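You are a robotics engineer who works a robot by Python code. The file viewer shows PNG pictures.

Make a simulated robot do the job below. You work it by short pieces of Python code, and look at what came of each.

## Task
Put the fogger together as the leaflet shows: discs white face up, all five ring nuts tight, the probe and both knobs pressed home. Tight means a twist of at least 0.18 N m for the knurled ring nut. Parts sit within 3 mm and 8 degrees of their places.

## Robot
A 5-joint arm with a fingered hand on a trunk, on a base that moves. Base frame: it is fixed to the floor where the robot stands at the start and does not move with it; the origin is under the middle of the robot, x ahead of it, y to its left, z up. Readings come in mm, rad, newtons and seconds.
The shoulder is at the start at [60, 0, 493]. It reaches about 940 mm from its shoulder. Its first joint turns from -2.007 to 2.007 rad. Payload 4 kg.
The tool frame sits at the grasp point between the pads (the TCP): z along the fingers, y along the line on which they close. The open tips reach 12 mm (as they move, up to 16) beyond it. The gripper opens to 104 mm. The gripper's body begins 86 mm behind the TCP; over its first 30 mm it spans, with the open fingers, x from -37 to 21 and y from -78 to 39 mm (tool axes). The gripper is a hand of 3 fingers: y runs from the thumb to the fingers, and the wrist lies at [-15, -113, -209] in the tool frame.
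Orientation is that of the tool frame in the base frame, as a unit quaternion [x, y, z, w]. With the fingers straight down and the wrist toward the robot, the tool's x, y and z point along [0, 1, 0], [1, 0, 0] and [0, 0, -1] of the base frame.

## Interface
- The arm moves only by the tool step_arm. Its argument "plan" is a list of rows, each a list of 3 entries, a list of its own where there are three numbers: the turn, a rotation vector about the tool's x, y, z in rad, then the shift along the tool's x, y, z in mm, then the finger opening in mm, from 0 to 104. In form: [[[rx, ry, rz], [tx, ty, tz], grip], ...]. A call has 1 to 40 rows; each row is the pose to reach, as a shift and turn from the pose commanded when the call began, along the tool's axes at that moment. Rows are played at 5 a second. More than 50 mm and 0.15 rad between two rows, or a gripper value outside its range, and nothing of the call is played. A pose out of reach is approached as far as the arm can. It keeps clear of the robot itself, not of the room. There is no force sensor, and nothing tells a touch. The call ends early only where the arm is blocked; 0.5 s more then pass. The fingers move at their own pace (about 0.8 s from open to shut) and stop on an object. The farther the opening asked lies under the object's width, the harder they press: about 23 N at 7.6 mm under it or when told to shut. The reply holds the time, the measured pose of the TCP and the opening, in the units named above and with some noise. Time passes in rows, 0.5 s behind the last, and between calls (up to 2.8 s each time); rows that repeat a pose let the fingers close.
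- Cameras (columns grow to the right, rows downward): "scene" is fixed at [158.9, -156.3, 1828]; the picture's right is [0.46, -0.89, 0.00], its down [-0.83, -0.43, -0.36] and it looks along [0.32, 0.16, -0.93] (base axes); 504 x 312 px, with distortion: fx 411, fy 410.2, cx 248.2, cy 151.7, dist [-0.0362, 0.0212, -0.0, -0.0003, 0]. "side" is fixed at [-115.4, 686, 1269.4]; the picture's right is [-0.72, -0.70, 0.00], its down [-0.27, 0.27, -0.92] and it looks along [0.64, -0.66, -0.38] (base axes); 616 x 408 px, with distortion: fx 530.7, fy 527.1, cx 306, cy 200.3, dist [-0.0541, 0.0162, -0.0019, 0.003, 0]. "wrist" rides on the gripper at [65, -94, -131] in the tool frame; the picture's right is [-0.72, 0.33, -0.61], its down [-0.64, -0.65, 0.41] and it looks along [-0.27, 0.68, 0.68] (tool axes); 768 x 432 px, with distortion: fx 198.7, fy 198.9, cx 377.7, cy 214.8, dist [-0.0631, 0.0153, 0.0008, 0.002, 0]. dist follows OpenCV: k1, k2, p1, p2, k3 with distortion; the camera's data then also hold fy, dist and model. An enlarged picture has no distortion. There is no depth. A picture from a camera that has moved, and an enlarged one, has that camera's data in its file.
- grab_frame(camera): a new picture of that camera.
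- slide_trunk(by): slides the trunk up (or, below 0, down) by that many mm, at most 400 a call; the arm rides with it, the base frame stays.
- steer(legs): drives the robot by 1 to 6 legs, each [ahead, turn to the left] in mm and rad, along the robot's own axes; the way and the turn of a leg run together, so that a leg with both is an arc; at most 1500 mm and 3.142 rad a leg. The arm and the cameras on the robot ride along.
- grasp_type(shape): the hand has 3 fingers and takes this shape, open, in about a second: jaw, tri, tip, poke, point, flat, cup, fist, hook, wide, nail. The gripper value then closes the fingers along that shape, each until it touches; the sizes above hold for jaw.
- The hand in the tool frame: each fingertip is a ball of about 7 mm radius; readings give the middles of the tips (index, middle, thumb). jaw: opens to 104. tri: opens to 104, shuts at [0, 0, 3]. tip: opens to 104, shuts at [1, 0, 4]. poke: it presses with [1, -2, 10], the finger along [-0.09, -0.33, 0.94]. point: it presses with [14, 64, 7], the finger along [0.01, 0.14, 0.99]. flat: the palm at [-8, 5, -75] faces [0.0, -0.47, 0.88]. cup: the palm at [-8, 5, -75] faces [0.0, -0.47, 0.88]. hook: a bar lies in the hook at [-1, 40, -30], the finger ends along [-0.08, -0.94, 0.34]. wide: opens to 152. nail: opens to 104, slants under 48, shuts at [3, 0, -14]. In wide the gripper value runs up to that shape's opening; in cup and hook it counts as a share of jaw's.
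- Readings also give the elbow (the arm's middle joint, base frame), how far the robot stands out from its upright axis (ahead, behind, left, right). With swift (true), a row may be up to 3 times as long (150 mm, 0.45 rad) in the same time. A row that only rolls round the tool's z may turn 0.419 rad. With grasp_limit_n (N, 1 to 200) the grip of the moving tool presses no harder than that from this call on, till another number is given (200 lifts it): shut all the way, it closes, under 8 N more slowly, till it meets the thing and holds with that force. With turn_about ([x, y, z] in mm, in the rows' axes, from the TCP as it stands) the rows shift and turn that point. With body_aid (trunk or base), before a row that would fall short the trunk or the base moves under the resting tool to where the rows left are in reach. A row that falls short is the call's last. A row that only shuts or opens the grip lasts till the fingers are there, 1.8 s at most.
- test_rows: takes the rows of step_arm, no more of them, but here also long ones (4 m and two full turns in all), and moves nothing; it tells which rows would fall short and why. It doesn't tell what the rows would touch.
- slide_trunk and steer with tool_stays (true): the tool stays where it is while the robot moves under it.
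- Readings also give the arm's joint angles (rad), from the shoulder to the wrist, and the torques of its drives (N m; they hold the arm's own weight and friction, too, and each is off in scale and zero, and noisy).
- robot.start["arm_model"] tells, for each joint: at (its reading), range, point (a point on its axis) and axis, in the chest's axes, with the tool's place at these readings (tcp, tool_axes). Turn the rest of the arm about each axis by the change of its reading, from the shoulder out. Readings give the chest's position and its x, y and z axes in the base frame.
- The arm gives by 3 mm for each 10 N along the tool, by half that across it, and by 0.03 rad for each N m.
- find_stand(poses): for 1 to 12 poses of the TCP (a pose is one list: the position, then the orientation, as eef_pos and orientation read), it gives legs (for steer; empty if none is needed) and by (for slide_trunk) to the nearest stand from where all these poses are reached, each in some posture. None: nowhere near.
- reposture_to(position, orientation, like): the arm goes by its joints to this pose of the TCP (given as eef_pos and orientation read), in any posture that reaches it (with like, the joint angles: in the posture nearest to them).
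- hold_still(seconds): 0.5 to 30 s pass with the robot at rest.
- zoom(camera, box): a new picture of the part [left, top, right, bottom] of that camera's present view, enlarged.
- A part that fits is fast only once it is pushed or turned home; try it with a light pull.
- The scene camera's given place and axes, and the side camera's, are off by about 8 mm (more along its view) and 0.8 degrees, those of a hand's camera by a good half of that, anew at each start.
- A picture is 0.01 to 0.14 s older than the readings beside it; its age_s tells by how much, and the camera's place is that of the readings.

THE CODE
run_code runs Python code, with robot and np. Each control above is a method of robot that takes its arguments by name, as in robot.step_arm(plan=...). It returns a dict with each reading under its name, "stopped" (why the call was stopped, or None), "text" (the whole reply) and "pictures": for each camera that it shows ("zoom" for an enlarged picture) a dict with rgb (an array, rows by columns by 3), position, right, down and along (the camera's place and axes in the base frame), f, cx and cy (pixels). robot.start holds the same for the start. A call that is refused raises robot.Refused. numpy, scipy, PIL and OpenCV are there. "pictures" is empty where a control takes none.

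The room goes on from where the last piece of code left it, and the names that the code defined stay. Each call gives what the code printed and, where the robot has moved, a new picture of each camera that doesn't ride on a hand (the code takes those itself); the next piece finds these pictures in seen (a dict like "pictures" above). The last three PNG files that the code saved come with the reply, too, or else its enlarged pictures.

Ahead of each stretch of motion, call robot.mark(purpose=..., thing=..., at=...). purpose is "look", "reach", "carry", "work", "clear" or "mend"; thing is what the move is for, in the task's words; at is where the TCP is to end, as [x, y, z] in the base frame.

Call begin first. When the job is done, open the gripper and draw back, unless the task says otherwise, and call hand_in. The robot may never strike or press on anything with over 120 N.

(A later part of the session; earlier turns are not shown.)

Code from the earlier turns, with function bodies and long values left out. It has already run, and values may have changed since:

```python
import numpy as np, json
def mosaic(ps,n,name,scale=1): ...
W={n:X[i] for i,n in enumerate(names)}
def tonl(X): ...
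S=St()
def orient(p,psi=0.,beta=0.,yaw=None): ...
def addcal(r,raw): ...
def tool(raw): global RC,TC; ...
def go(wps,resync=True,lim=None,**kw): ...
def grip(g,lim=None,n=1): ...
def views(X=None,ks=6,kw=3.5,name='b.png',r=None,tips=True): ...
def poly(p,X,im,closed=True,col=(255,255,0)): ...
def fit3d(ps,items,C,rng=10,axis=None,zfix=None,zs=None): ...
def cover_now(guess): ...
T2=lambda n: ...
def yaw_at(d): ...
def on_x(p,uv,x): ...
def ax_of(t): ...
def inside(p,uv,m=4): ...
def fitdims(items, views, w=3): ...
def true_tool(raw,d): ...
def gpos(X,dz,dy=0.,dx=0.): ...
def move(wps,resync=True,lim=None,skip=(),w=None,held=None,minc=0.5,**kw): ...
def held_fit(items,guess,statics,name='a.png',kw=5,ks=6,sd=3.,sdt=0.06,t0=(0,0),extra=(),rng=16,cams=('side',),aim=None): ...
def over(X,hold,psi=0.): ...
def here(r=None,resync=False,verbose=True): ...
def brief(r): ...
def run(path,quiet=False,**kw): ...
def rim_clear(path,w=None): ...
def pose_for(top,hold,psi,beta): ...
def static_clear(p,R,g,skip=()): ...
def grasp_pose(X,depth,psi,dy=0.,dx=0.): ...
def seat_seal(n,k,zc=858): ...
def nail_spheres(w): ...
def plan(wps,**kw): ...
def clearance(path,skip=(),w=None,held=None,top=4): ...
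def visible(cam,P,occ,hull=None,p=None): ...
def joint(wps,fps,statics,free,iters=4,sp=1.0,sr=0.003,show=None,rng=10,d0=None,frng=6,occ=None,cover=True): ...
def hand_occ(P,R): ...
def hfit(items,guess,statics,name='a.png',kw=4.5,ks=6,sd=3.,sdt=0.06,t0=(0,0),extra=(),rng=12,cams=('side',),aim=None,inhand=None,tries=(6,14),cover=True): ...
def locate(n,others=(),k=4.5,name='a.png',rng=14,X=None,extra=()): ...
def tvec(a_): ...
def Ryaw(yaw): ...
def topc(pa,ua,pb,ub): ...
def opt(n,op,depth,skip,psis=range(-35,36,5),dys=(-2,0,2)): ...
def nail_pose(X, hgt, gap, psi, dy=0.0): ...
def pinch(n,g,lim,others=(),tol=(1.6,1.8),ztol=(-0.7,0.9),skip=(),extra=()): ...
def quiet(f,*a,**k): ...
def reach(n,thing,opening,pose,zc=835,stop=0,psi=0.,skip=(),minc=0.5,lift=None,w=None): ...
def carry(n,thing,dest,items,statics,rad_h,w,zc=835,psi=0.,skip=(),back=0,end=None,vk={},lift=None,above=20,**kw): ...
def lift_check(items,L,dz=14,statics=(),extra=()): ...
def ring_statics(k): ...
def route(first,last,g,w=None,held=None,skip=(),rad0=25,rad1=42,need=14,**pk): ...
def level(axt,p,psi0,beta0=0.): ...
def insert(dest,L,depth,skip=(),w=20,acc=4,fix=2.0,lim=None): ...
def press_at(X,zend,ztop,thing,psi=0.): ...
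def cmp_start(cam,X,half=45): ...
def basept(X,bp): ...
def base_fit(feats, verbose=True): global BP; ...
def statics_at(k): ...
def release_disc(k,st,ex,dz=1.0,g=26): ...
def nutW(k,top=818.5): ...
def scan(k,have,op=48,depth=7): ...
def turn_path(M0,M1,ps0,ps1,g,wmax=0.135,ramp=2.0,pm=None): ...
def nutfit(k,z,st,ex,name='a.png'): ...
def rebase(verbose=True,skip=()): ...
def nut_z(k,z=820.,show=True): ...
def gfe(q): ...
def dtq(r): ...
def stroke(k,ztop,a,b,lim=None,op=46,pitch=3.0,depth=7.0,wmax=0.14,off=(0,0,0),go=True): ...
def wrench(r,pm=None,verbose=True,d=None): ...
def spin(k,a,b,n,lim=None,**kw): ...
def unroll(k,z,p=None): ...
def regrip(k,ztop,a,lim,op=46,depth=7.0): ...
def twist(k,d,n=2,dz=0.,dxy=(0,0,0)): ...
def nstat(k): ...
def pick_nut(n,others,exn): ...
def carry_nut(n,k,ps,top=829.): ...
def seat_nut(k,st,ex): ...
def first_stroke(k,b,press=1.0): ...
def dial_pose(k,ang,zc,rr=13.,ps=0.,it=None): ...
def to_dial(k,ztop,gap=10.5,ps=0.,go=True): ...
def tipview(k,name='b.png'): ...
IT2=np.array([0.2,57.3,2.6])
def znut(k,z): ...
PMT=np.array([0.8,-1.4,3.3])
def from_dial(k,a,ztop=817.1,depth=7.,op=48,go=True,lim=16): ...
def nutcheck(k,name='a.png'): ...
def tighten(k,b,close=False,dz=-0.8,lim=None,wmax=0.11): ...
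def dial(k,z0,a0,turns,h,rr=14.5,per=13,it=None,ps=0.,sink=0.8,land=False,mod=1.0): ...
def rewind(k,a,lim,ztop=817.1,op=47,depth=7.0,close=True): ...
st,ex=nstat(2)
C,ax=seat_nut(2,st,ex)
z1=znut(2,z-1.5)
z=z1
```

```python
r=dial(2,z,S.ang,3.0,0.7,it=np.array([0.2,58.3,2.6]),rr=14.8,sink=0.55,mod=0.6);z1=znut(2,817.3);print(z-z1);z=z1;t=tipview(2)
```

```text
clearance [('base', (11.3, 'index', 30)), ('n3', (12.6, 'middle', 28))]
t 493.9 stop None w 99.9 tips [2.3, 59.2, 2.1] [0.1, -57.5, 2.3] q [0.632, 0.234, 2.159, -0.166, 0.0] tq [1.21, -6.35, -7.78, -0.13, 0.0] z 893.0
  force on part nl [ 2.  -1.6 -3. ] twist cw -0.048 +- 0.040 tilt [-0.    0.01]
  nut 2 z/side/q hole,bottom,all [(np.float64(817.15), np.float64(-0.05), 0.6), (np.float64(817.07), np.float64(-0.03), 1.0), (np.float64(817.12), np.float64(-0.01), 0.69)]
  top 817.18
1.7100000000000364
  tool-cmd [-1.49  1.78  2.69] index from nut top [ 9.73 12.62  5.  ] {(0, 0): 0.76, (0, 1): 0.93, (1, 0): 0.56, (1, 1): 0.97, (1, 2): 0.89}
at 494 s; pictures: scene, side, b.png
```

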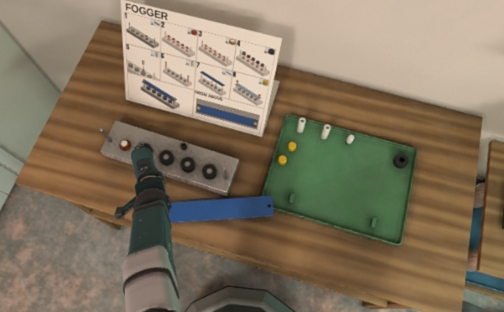

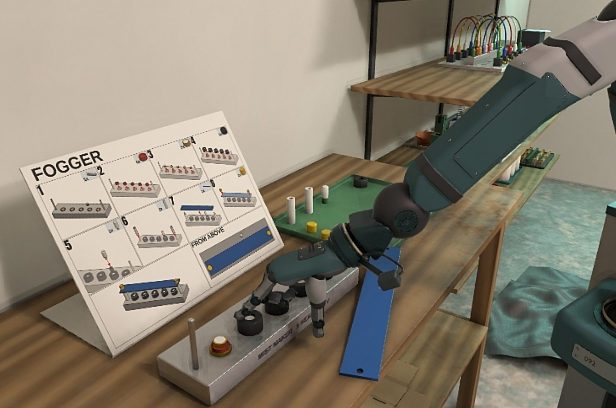

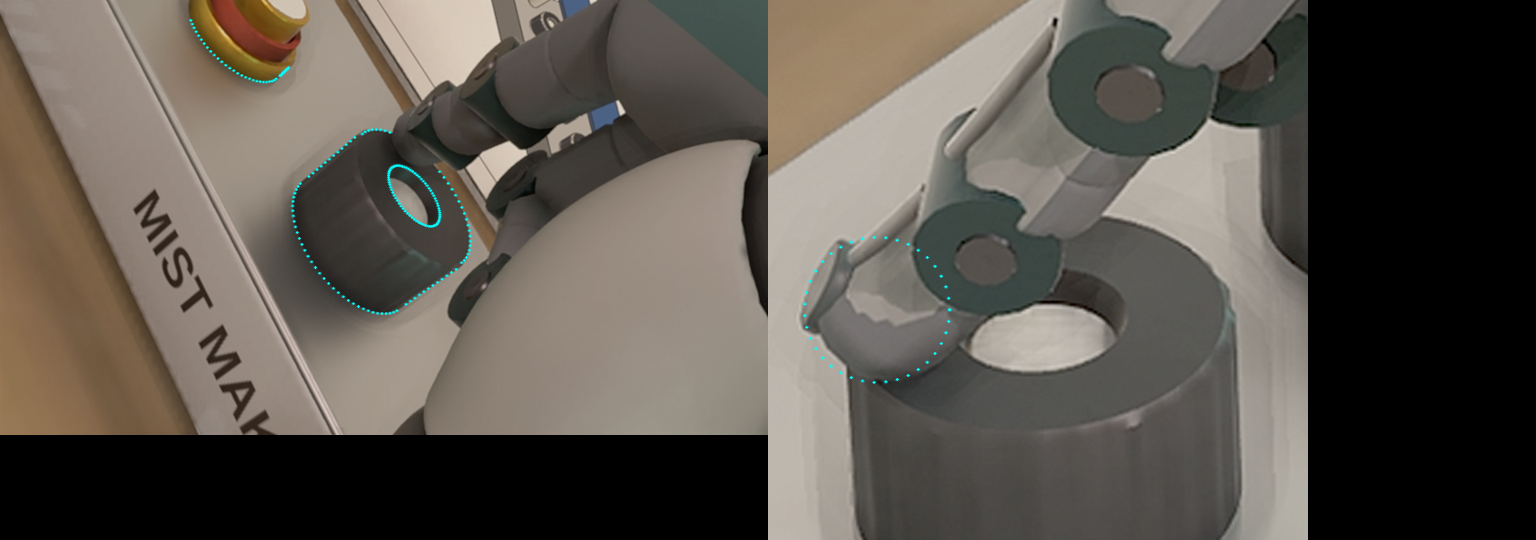

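```python
r=from_dial(2,33,lim=18);c=nutcheck(2);znut(2,817.2)
assert abs(c[0]-0.8)<1.6 and abs(c[1]+1.4)<1.6
UN=[unroll(2,817.1)]
tighten(2,-4,close=True,dz=-0.5)
```

```text
narrows at 4 of 12 [-11.1, -1.9, 1.4, 2.6, 3.5, 4.7, 6.0, 8.6, 9.9, 5.5, 2.6, 2.6]
  clearance [('base', (4.2, 'thumb', 11)), ('d1', (5.5, 'index', 11)), ('n3', (6.5, 'thumb', 11)), ('s1', (7.2, 'index', 11))]
t 496.7 stop None w 47.3 tips [-0.8, 30.5, 3.9] [0.1, -31.6, 3.2] q [0.585, 0.344, 1.909, 0.089, -0.752] tq [-0.02, -9.64, -10.15, -0.44, 0.05] z 893.1
  read nl [434.12 212.29 814.72] dP(nl) [0.16 0.56 1.35] dR(nl mrad) [-0.75 -0.38  0.16]
  tool-cmd [-0.78  0.61  1.27] nut axis in tool [ 0.55 -1.72  4.79] {(0, 0): 0.69, (0, 1): 0.0, (1, 1): 0.62, (1, 2): 0.9, (2, 3): 0.68}
  nut 2 z/side/q hole,bottom,all [(np.float64(817.39), np.float64(0.17), 0.71), (np.float64(817.11), np.float64(-0.05), 1.0), (np.float64(817.23), np.float64(0.12), 0.65)]
  top 817.31
  clearance [('base', (3.1, 'thumb', 10)), ('d1', (10.2, 'index', 0)), ('s1', (10.6, 'index', 0))]
t 499.7 stop None w 31.0 tips [-0.3, 22.2, 3.9] [-1.9, -23.6, 2.7] q [0.641, 0.391, 1.777, 0.328, 0.086] tq [2.56, -9.75, -8.96, -0.09, 0.04] z 893.1
  force on part nl [ 1.2 -4.4 -0.8] twist cw 0.256 +- 0.035 tilt [0.   0.01]
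  psi -4.0 dtq [2.81 0.53 0.97 0.38 0.01] by regression 0.109
base shift nl [2.12 2.95] yaw deg -1.794 change [-0.01  0.01] 0.0 14 rms 0.52
at 500 s; pictures: scene, side, a.png, b.png
```

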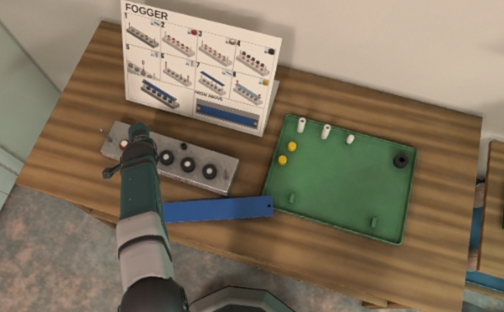

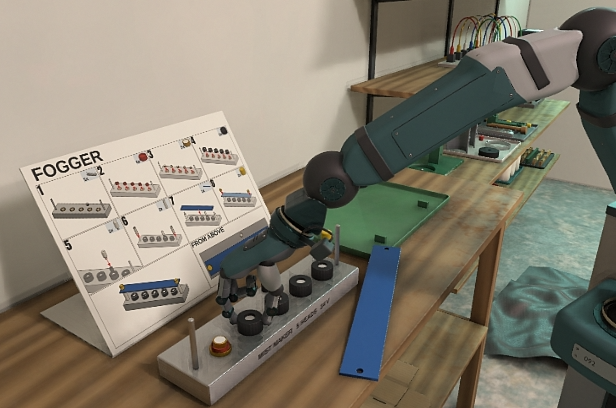

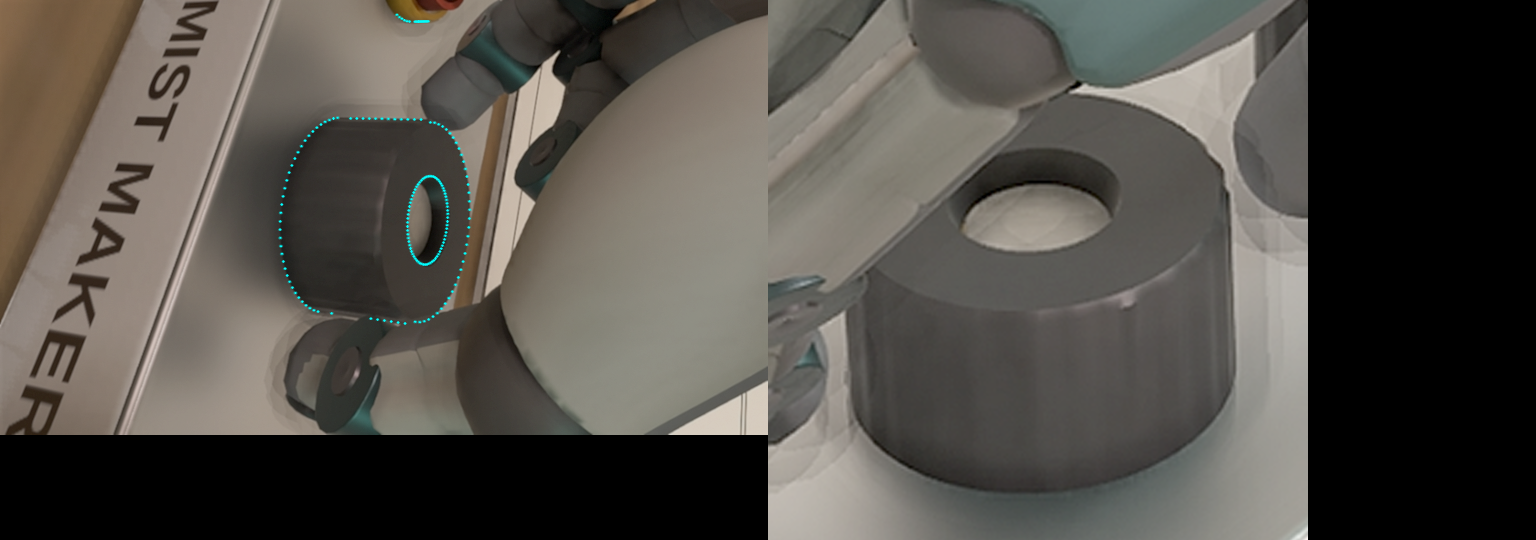

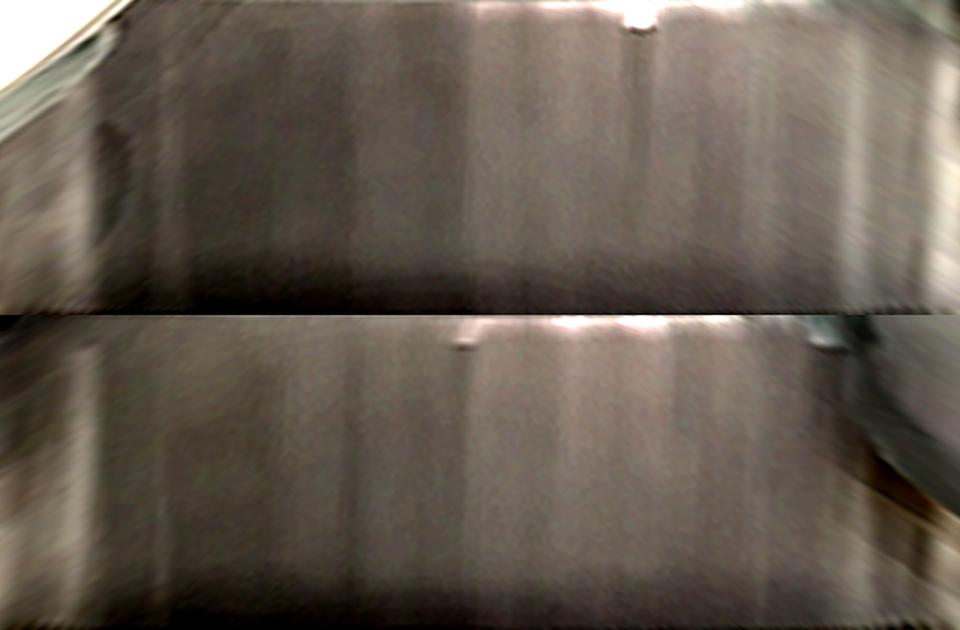

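```python
tighten(2,-20,dz=-0.2,lim=21,wmax=0.09)
tighten(2,-34,dz=-0.2,lim=24,wmax=0.09);znut(2,817.1)
```

```text
clearance [('base', (2.8, 'thumb', 5)), ('n3', (22.8, 'thumb', 0)), ('ring3', (30.5, 'thumb', 0))]
t 501.1 stop None w 30.2 tips [0.6, 22.0, 3.6] [-2.4, -22.6, 2.8] q [0.66, 0.365, 1.857, 0.227, 0.435] tq [0.86, -9.31, -8.2, -0.28, 0.14] z 893.1
  force on part nl [ 0.2 -1.6 -1.3] twist cw 0.271 +- 0.046 tilt [0.   0.04]
  psi -20.0 dtq [1.11 0.59 1.55 0.22 0.12] by regression 0.150
base shift nl [2.12 2.96] yaw deg -1.79 change [0.   0.01] 0.003 13 rms 0.52
  clearance [('base', (2.5, 'thumb', 5)), ('n3', (13.4, 'middle', 5)), ('d3', (22.8, 'middle', 5))]
t 502.5 stop None w 30.3 tips [1.9, 21.9, 4.7] [-2.1, -21.7, 2.2] q [0.67, 0.328, 1.995, 0.007, 0.768] tq [-2.48, -8.98, -7.53, -0.18, 0.2] z 892.5
  force on part nl [-4.1  2.3 -0.4] twist cw 0.301 +- 0.067 tilt [0.   0.04]
  psi -34.0 dtq [-2.23  0.3   1.84  0.37  0.19] by regression 0.055
base shift nl [2.09 2.96] yaw deg -1.794 change [-0.03 -0.  ] -0.004 12 rms 0.55
  nut 2 z/side/q hole,bottom,all [(np.float64(817.16), np.float64(0.1), 0.52), (np.float64(817.09), np.float64(-0.12), 0.88), (np.float64(817.11), np.float64(-0.13), 0.68)]
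  top 817.3
at 502 s; pictures: scene, side, b.png
```

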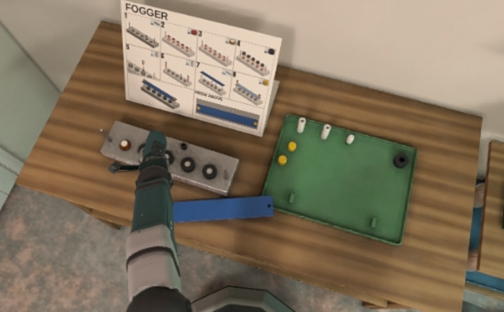

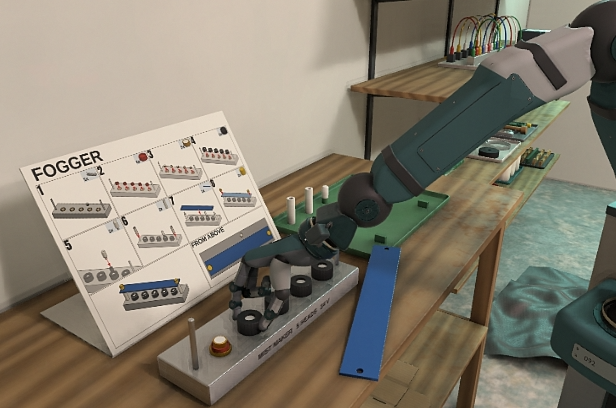

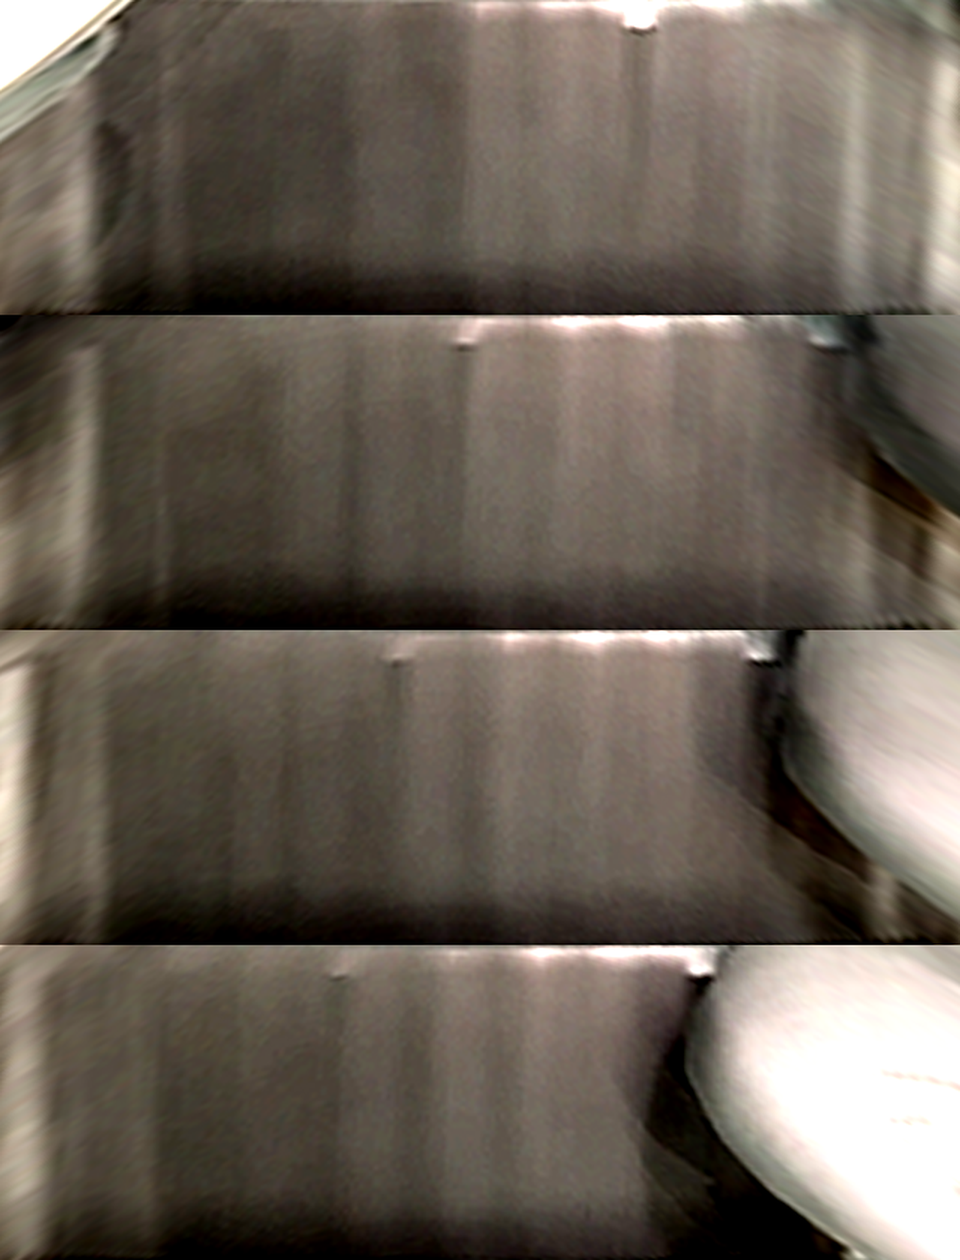

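```python
import inspect
rewind(2,20,17)
tighten(2,-8,dz=-0.5,lim=21)
```

```text
clearance [('n3', (12.2, 'thumb', 11)), ('d1', (13.0, 'index', 11)), ('s1', (13.9, 'index', 11))]
t 506.9 stop None w 31.9 tips [-0.5, 22.8, 4.3] [0.8, -24.5, 3.0] q [0.606, 0.379, 1.805, 0.269, -0.442] tq [-0.1, -10.0, -9.83, -0.31, 0.01] z 892.4
  force on part nl [-0.4 -0.6 -0. ] twist cw -0.014 +- 0.041 tilt [ 0.   -0.01]
  clearance [('base', (3.1, 'thumb', 7)), ('n3', (15.5, 'thumb', 0)), ('d1', (15.7, 'index', 0))]
t 509.0 stop None w 29.3 tips [2.4, 22.2, 3.7] [-4.8, -22.9, 0.9] q [0.642, 0.386, 1.792, 0.309, 0.168] tq [-1.03, -10.4, -8.76, -0.28, 0.24] z 892.5
  force on part nl [-2.   0.6  0.1] twist cw 0.228 +- 0.036 tilt [0.   0.04]
  psi -8.0 dtq [-0.78 -0.19  1.14  0.2   0.21] by regression 0.168
base shift nl [2.11 2.94] yaw deg -1.795 change [ 0.02 -0.01] -0.001 14 rms 0.52
at 509 s; pictures: scene, side, b.png
```

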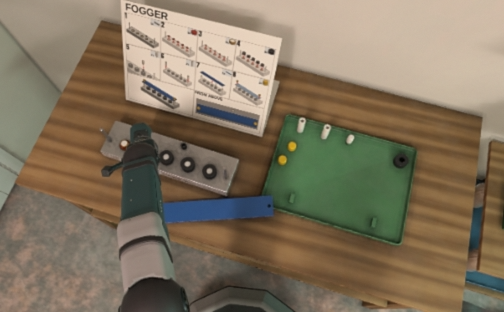

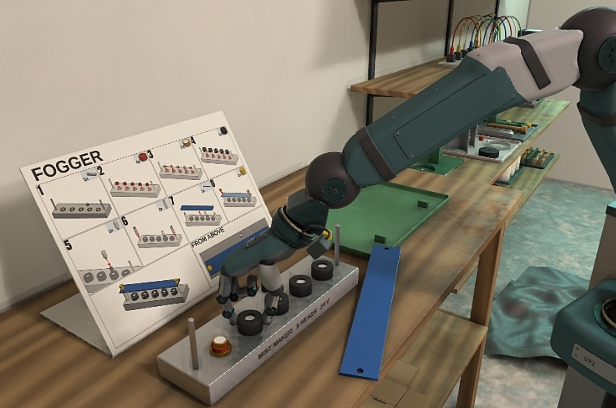

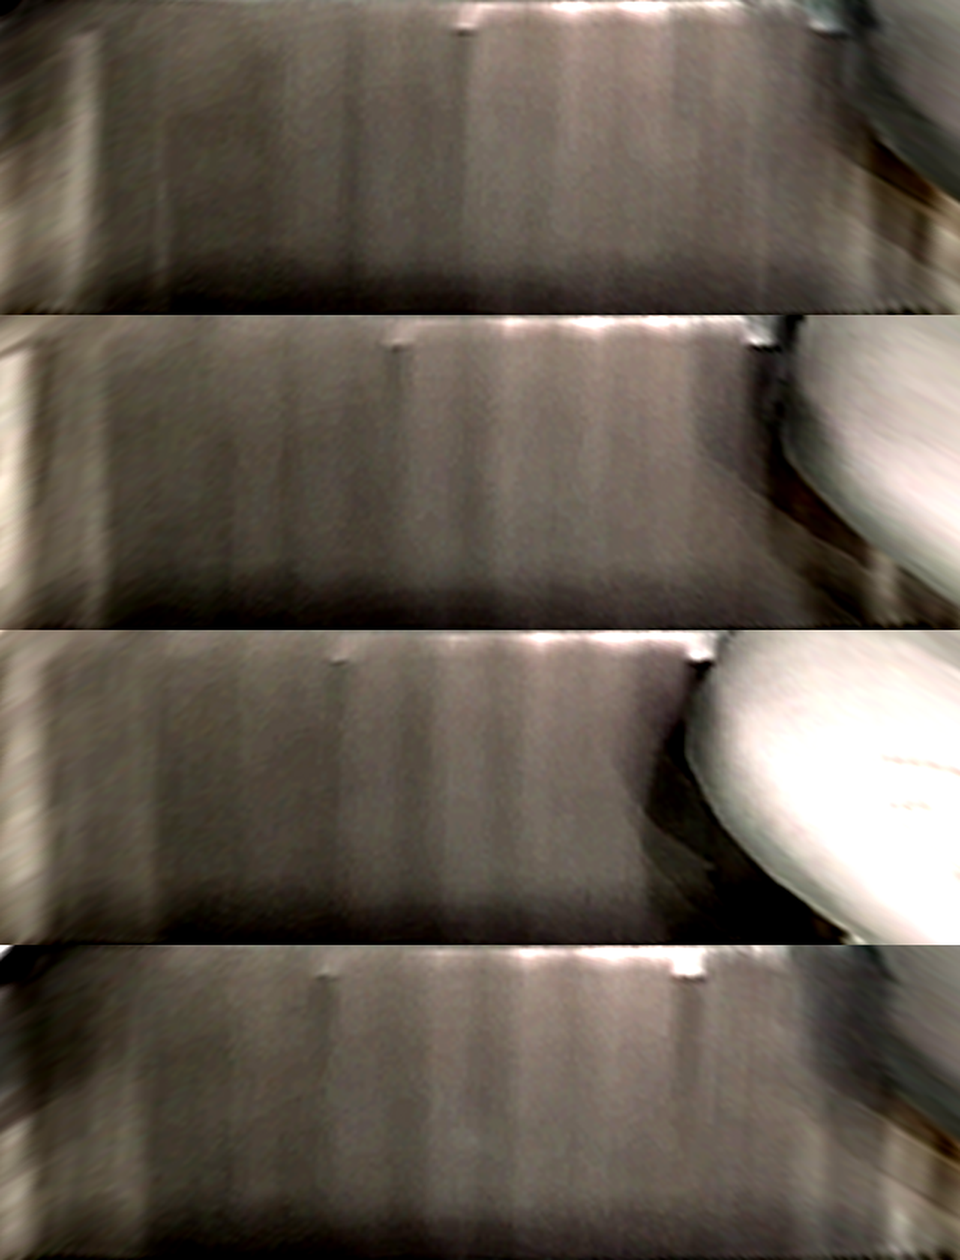

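```python
tighten(2,-22,dz=-0.2,lim=24,wmax=0.09)
```

```text
clearance [('base', (2.7, 'thumb', 4)), ('n3', (23.2, 'middle', 4)), ('ring3', (32.3, 'thumb', 0))]
t 510.4 stop None w 28.6 tips [0.0, 22.4, 4.3] [-2.1, -22.7, 2.2] q [0.656, 0.36, 1.873, 0.201, 0.48] tq [-1.5, -9.4, -6.77, 0.17, 0.33] z 892.5
  force on part nl [-4.4  0.4 -0.8] twist cw 0.468 +- 0.048 tilt [0.   0.07]
  psi -22.0 dtq [-1.25  0.43  2.95  0.68  0.31] by regression 0.263
base shift nl [2.11 2.96] yaw deg -1.791 change [-0.    0.01] 0.005 13 rms 0.52
at 510 s; pictures: scene, side, b.png
```

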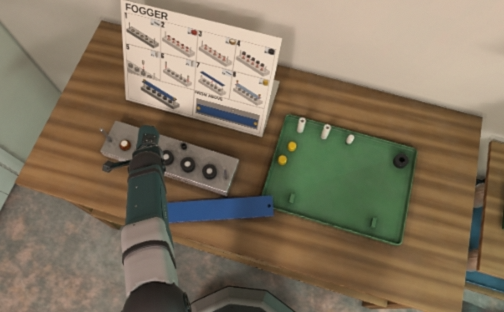

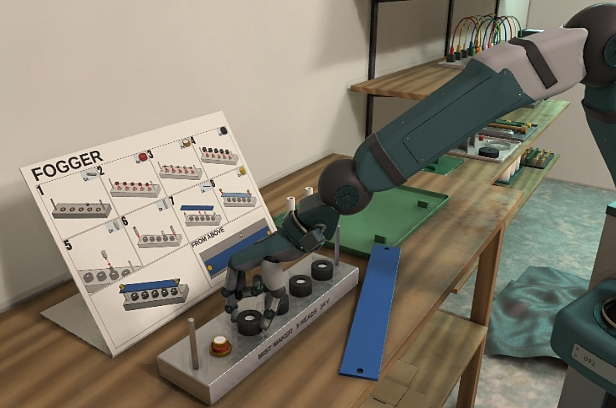

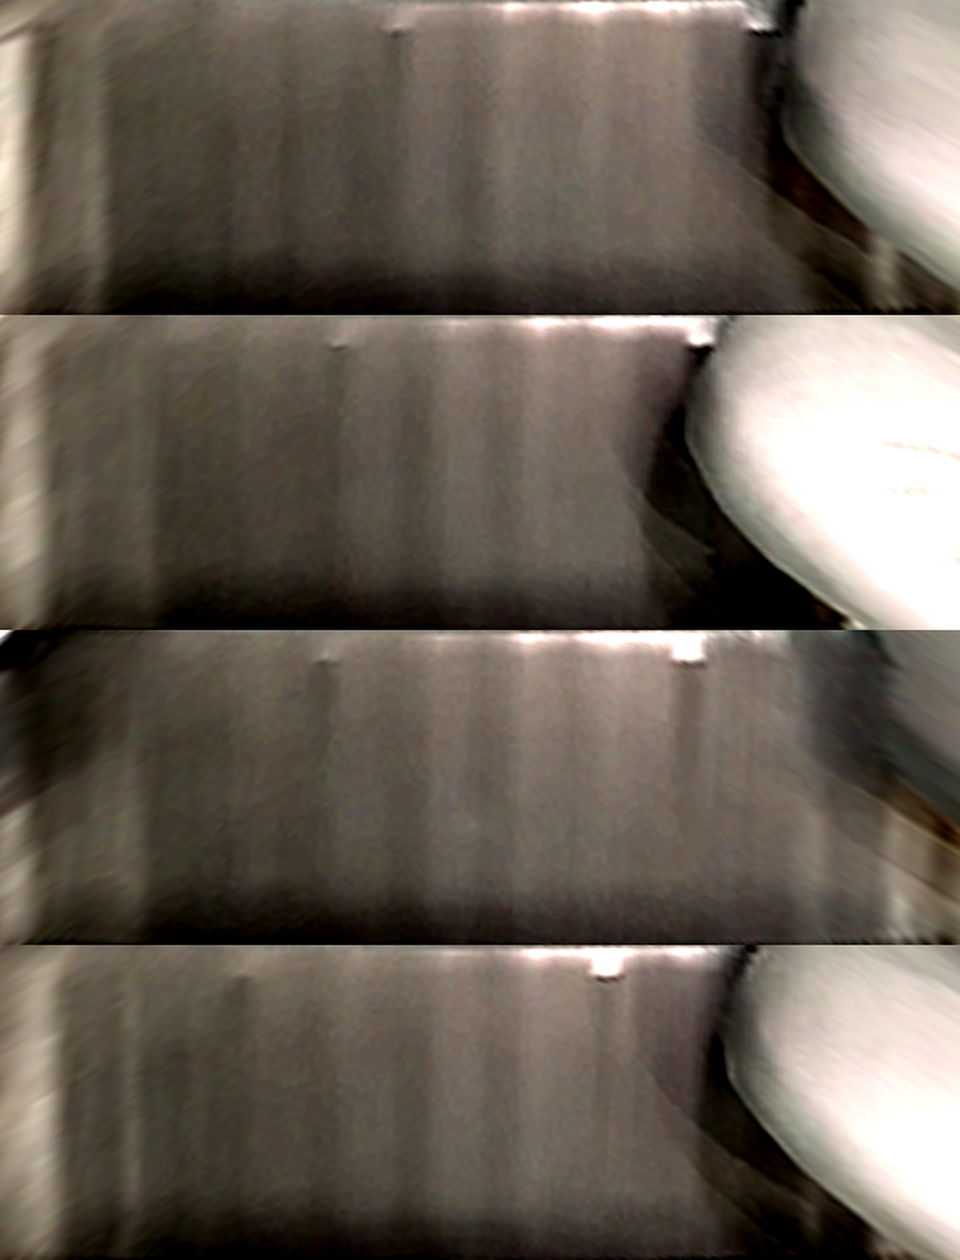

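```python
k=1
M=np.r_[W['ring1'][:2],817.1-7]
for a in (25,20,15,10,6,2,0,-10,-20,-30,-36,-40,-45):
    ar=np.radians(a);p=pose_for(M,PMT,ar,0);R=orient(p,ar)
    sk=('floor','ring1','s1','d1')
    print(a,[static_clear(p,R,g,sk) for g in (31,47)], static_clear(p,R,47,sk+('base',)))
print('dial')
for ps in (0,-5,-10,-15):
    out=[]
    for ang in np.linspace(0,2*np.pi,12,endpoint=False):
        p,R=dial_pose(1,ang,817+1.0,14.8,np.radians(ps),IT2)
        out.append(static_clear(p,R,100,('floor','ring1','s1','d1')))
    print(ps,min(out,key=lambda x:x[1]))
```

```text
25 [('postL', -10.5, 'index', 99), ('postL', -10.8, 'index', 99)] ('postL', -10.8, 'index', 99)
20 [('postL', -10.3, 'index', 99), ('postL', -10.9, 'index', 99)] ('postL', -10.9, 'index', 99)
15 [('postL', -6.9, 'index', 99), ('postL', -7.1, 'index', 99)] ('postL', -7.1, 'index', 99)
10 [('postL', -0.7, 'index', 99), ('postL', -0.7, 'index', 99)] ('postL', -0.7, 'index', 99)
6 [('base', 3.7, 'thumb', 99), ('base', 3.7, 'thumb', 99)] ('postL', 5.5, 'index', 99)
2 [('base', 3.7, 'thumb', 99), ('base', 3.7, 'thumb', 99)] ('postL', 11.8, 'index', 99)
0 [('base', 3.6, 'thumb', 99), ('base', 3.6, 'thumb', 99)] ('postL', 14.9, 'index', 99)
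-10 [('base', 3.5, 'thumb', 99), ('base', 3.5, 'thumb', 99)] ('n2', 22.8, 'thumb', 99)
-20 [('base', 3.5, 'thumb', 99), ('base', 3.5, 'thumb', 99)] ('n2', 26.0, 'middle', 99)
-30 [('base', 3.4, 'thumb', 99), ('base', 3.4, 'thumb', 99)] ('n2', 18.2, 'middle', 99)
-36 [('base', 3.4, 'thumb', 99), ('base', 3.4, 'thumb', 99)] ('n2', 12.7, 'middle', 99)
-40 [('base', 3.4, 'thumb', 99), ('base', 3.4, 'thumb', 99)] ('n2', 8.6, 'middle', 99)
-45 [('n2', 2.8, 'middle', 99), ('n2', 2.8, 'middle', 99)] ('n2', 2.8, 'middle', 99)
dial
0 ('n2', 10.8, 'middle', 99)
-5 ('n2', 10.8, 'middle', 99)
-10 ('n2', 10.5, 'middle', 99)
-15 ('n2', 9.6, 'middle', 99)
at 510 s; pictures: none, as the robot has not moved
```

```python
print([n for n in W], tonl(W['nut5']))
opt('nut5',50,7,[],psis=(-5,0,4,8),dys=(0,1,2))
robot.mark(purpose='clear',thing='ring nut',at=S.P.tolist())
grip(50,8)
rebase()
ps=np.radians(4)
r=reach('nut5','ring nut',50,grasp_pose(W['nut5'],7,ps,dy=1.0),zc=850,stop=20,psi=ps,skip=('s2','d2','ring2','n2'))
locate('nut5')
```

```text
['ring1', 'ring2', 'ring3', 'ring4', 'ring5', 'postL', 'postR', 'sock', 'sp1', 'sp2', 'probe', 'knob1', 'knob2', 'nut5', 'holeL', 'holeR', 'cFL', 'cBL', 'cBR', 'cFR', 'bFL', 'bFR', 'bBR', 'bBL', 'l1', 'l2', 'l3', 'l4', 's1', 's2', 's3', 's4', 's5', 'd1', 'd2', 'd3', 'd4', 'd5', 'n5', 'n4', 'n3', 'n2'] [ 615.29 -465.    784.05]
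nut5 -5:14.1/0(rim c) 0:12.5/0(rim c) 4:11.4/0(rim c) 8:10.5/0(rim c)
t 511.7 stop None w 50.5 tips [0.4, 31.5, 4.4] [-1.2, -32.9, 2.7] q [0.665, 0.36, 1.874, 0.202, 0.487] tq [-0.28, -9.83, -9.95, -0.51, 0.01] z 892.5
  read nl [436.01 208.28 815.04] dP(nl) [-0.01 -0.35  2.74] dR(nl mrad) [ 0.89  0.14 -2.97]
base shift nl [2.11 2.94] yaw deg -1.793 change [ 0.   -0.01] -0.002 12 rms 0.49
  at grasp ('probe', 110.3, 'camera', np.float64(10.6)) via []
  clearance [('base', (4.0, 'thumb', 0)), ('postR', (14.6, 'thumb', 7)), ('n3', (20.5, 'thumb', 4)), ('n4', (20.6, 'thumb', 5))]
t 516.6 stop None w 50.5 tips [0.4, 31.5, 4.4] [-0.7, -32.8, 4.4] q [1.709, 0.86, 1.018, 0.62, -0.091] tq [-0.62, -14.43, -11.08, -0.46, 0.05] z 892.5
  read nl [ 617.11 -466.13  802.92] dP(nl) [ 0.93 -0.67  1.36] dR(nl mrad) [ 2.39  5.2  -0.15]
  seen: tool-cmd [-0.36 -0.89  1.06] nut5 in tool [ 2.03 -0.92 18.5 ] [0.62]
at 517 s; pictures: scene, side, a.png
```

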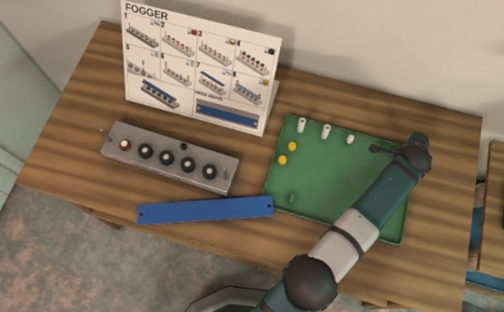

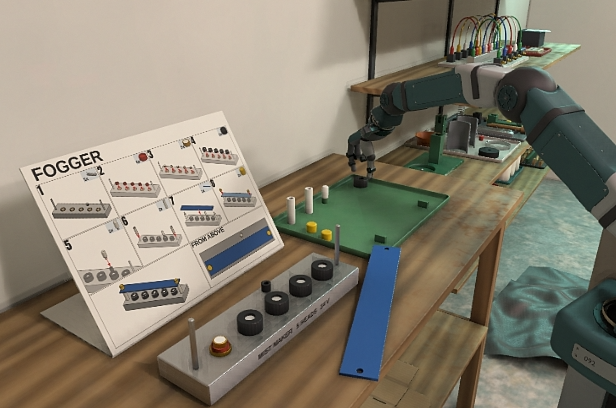

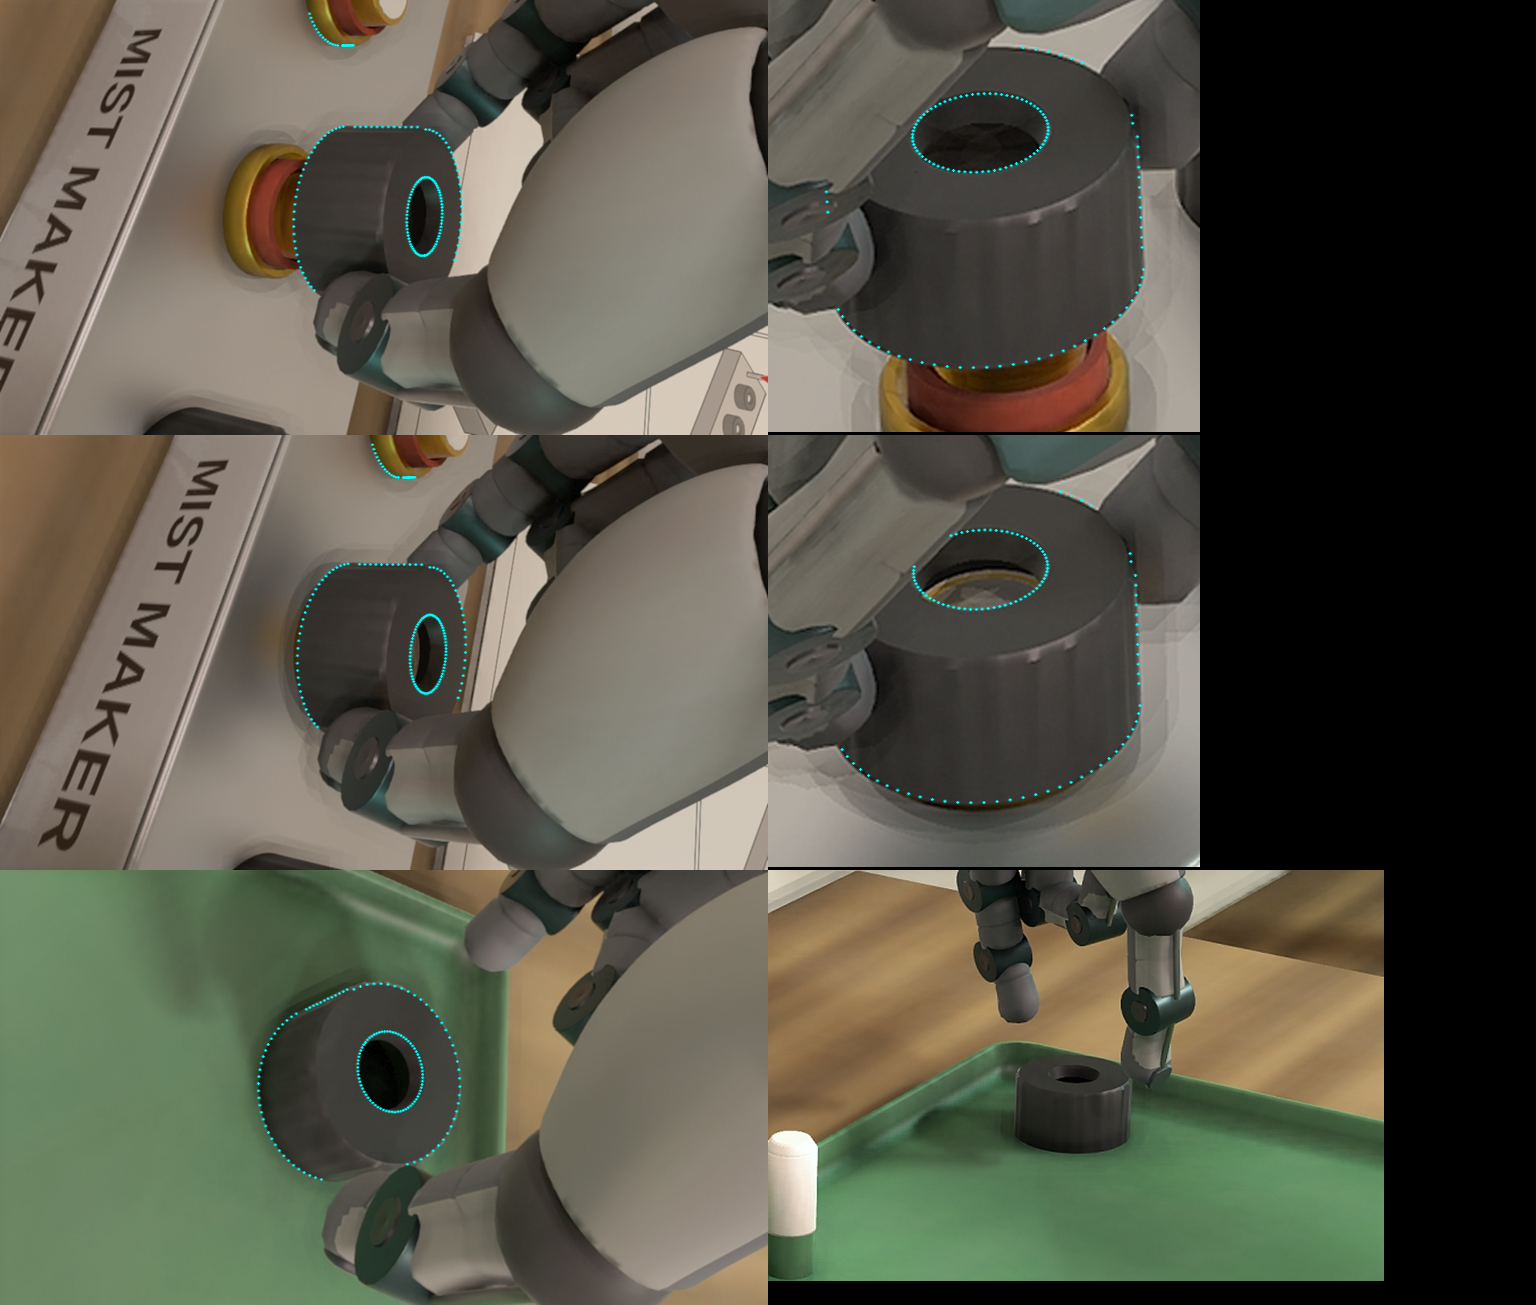

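```python
print(tonl(S.P),tonl(S.Pv),tonl(S.tgt),np.degrees(S.psi),S.grip)
```

```text
[ 616.18 -465.45  801.56] [ 615.82 -466.34  802.62] [ 616.18 -465.45  781.56] 4.0 50.0
at 517 s; pictures: none, as the robot has not moved
```

```python
pick_nut('nut5',[],[])
```

```text
seen: tool-cmd [-0.37 -0.89  1.07] nut5 in tool [ 2.03 -0.92 18.5 ] [0.61]
  clearance [('probe', (110.3, 'camera', 3)), ('sp2', (132.9, 'camera', 3)), ('supR2', (134.6, 'thumb', 3)), ('supR1', (141.9, 'thumb', 3))]
t 517.7 stop None w 50.5 tips [0.4, 31.5, 4.4] [-0.7, -32.8, 4.4] q [1.709, 0.881, 1.045, 0.574, -0.089] tq [-0.19, -14.88, -10.45, -0.5, 0.03] z 892.5
  read nl [ 616.35 -464.78  781.27] dP(nl) [ 0.17  0.68 -0.29] dR(nl mrad) [2.9  6.14 0.41]
  seen: tool-cmd [-0.13  0.11 -0.83] nut5 in tool [-0.16 -0.86 -3.31] [0.63]
t 519.4 stop None w 32.6 tips [-0.4, 22.2, 3.5] [-0.2, -24.7, 3.4] q [1.709, 0.88, 1.045, 0.574, -0.089] tq [-0.12, -14.77, -10.72, -0.42, 0.01] z 892.5
  read nl [ 616.44 -464.8   781.7 ] dP(nl) [0.39 0.54 0.98] dR(nl mrad) [2.58 5.46 0.46]
  part nl [ 614.59 -462.64  785.26] tilt [0.23 0.82] in tool [ 0.95 -2.92 -5.52] tool-cmd [ 0.69  0.42 -0.96] {(0, 0): 0.8, (1, 0): 0.91}
at 519 s; pictures: scene, side, a.png
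```

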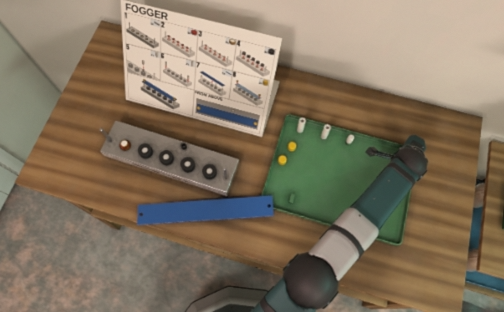

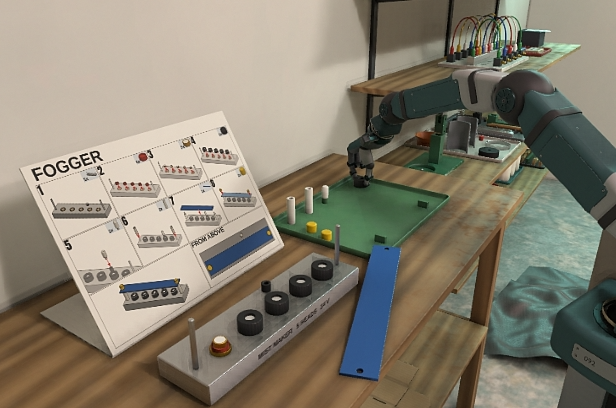

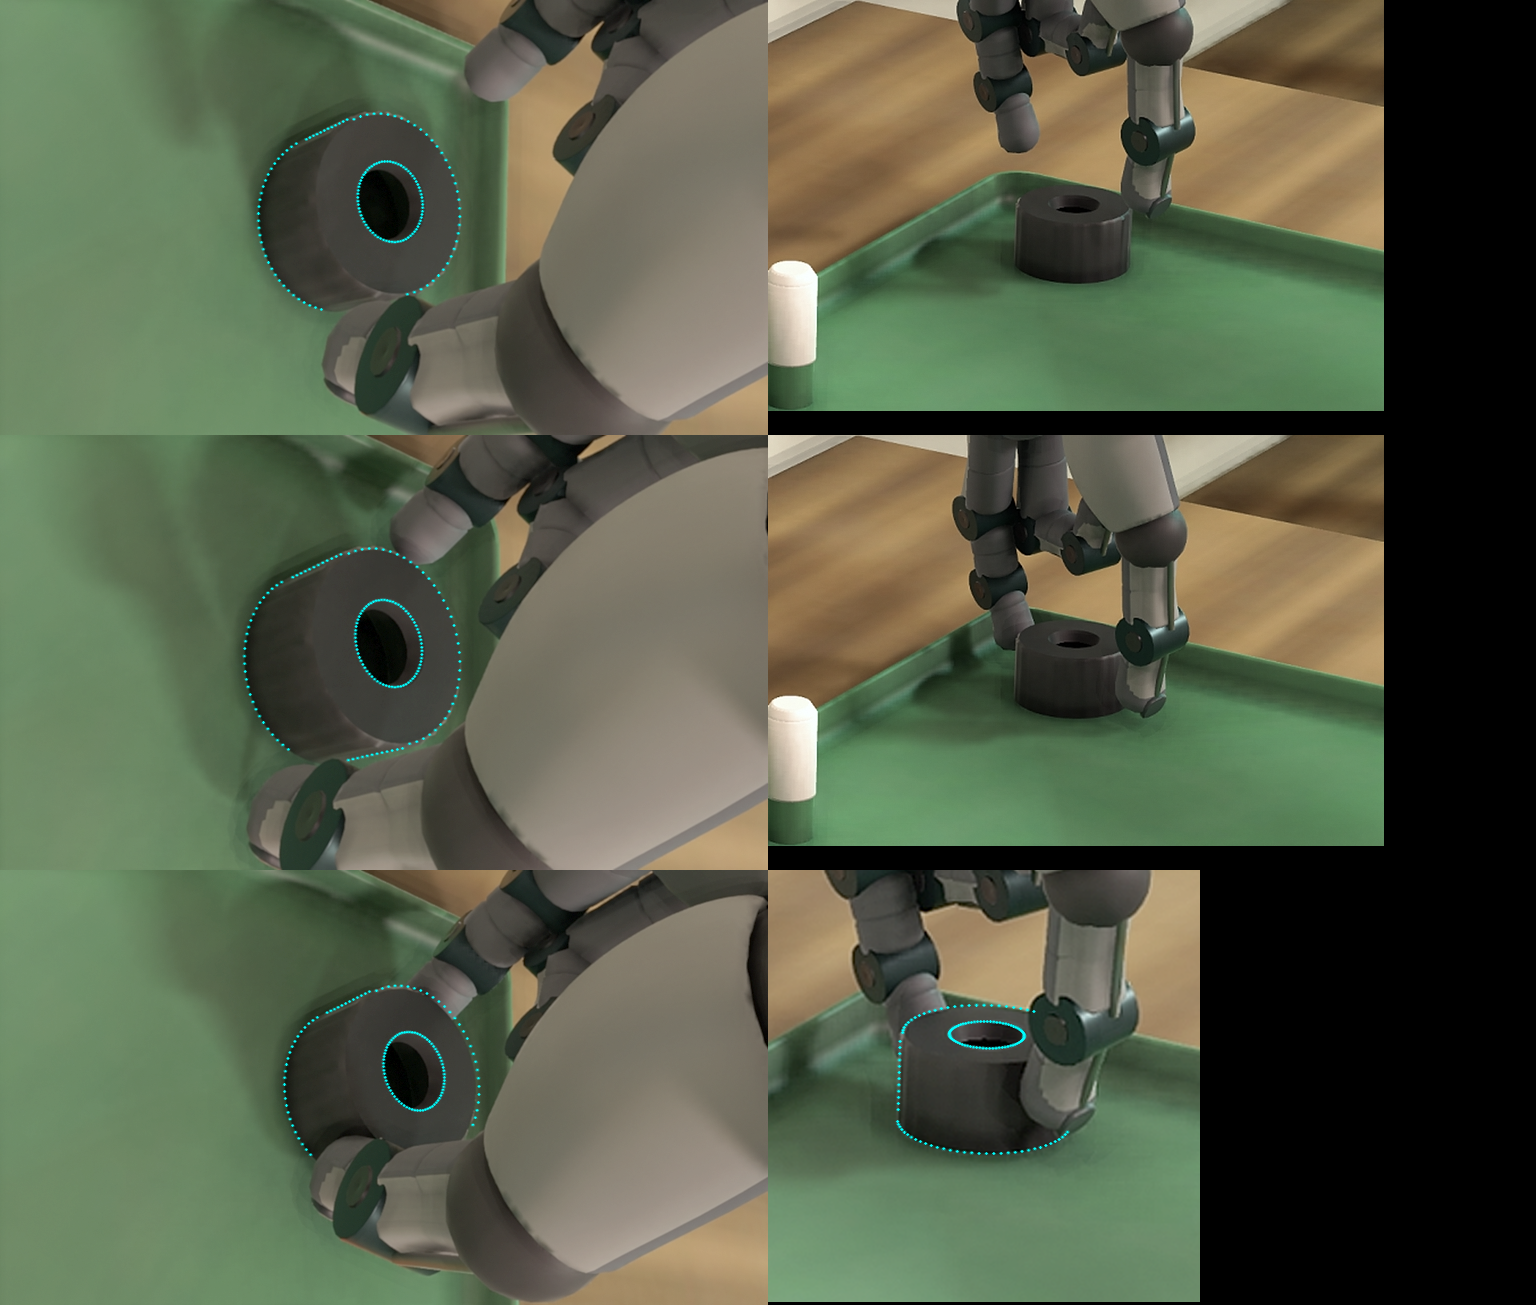

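```python
S.C=S.Pv+S.Rv@np.array([0.5,-1.8,-4.2])
C,ax=carry_nut('nut5',1,np.radians(4),top=838)
```

```text
clearance [('d1', (8.9, 'held', 23)), ('postL', (14.5, 'index', 23)), ('base', (19.9, 'held', 23)), ('n3', (22.6, 'held', 17))]
t 524.6 stop None w 32.5 tips [-0.4, 22.2, 3.5] [-0.2, -24.7, 3.4] q [0.552, 0.48, 1.569, 0.449, -0.089] tq [-0.14, -11.41, -10.18, -0.54, 0.05] z 892.5
  read nl [438.76 273.76 836.26] dP(nl) [0.47 1.1  2.43] dR(nl mrad) [-3.72  1.86 -0.29]
  part nl [436.92 273.2  839.29] tilt [0.02 1.06] in tool [ 0.06 -1.46 -3.14] tool-cmd [-0.15  1.36  2.33] {(0, 2): 0.68, (1, 0): 0.97, (1, 2): 0.67, (2, 1): 0.67, (3, 2): 0.72, (4, 2): 0.67}
bottom off [ 0.43  0.86 16.03]
at 525 s; pictures: scene, side, a.png
```

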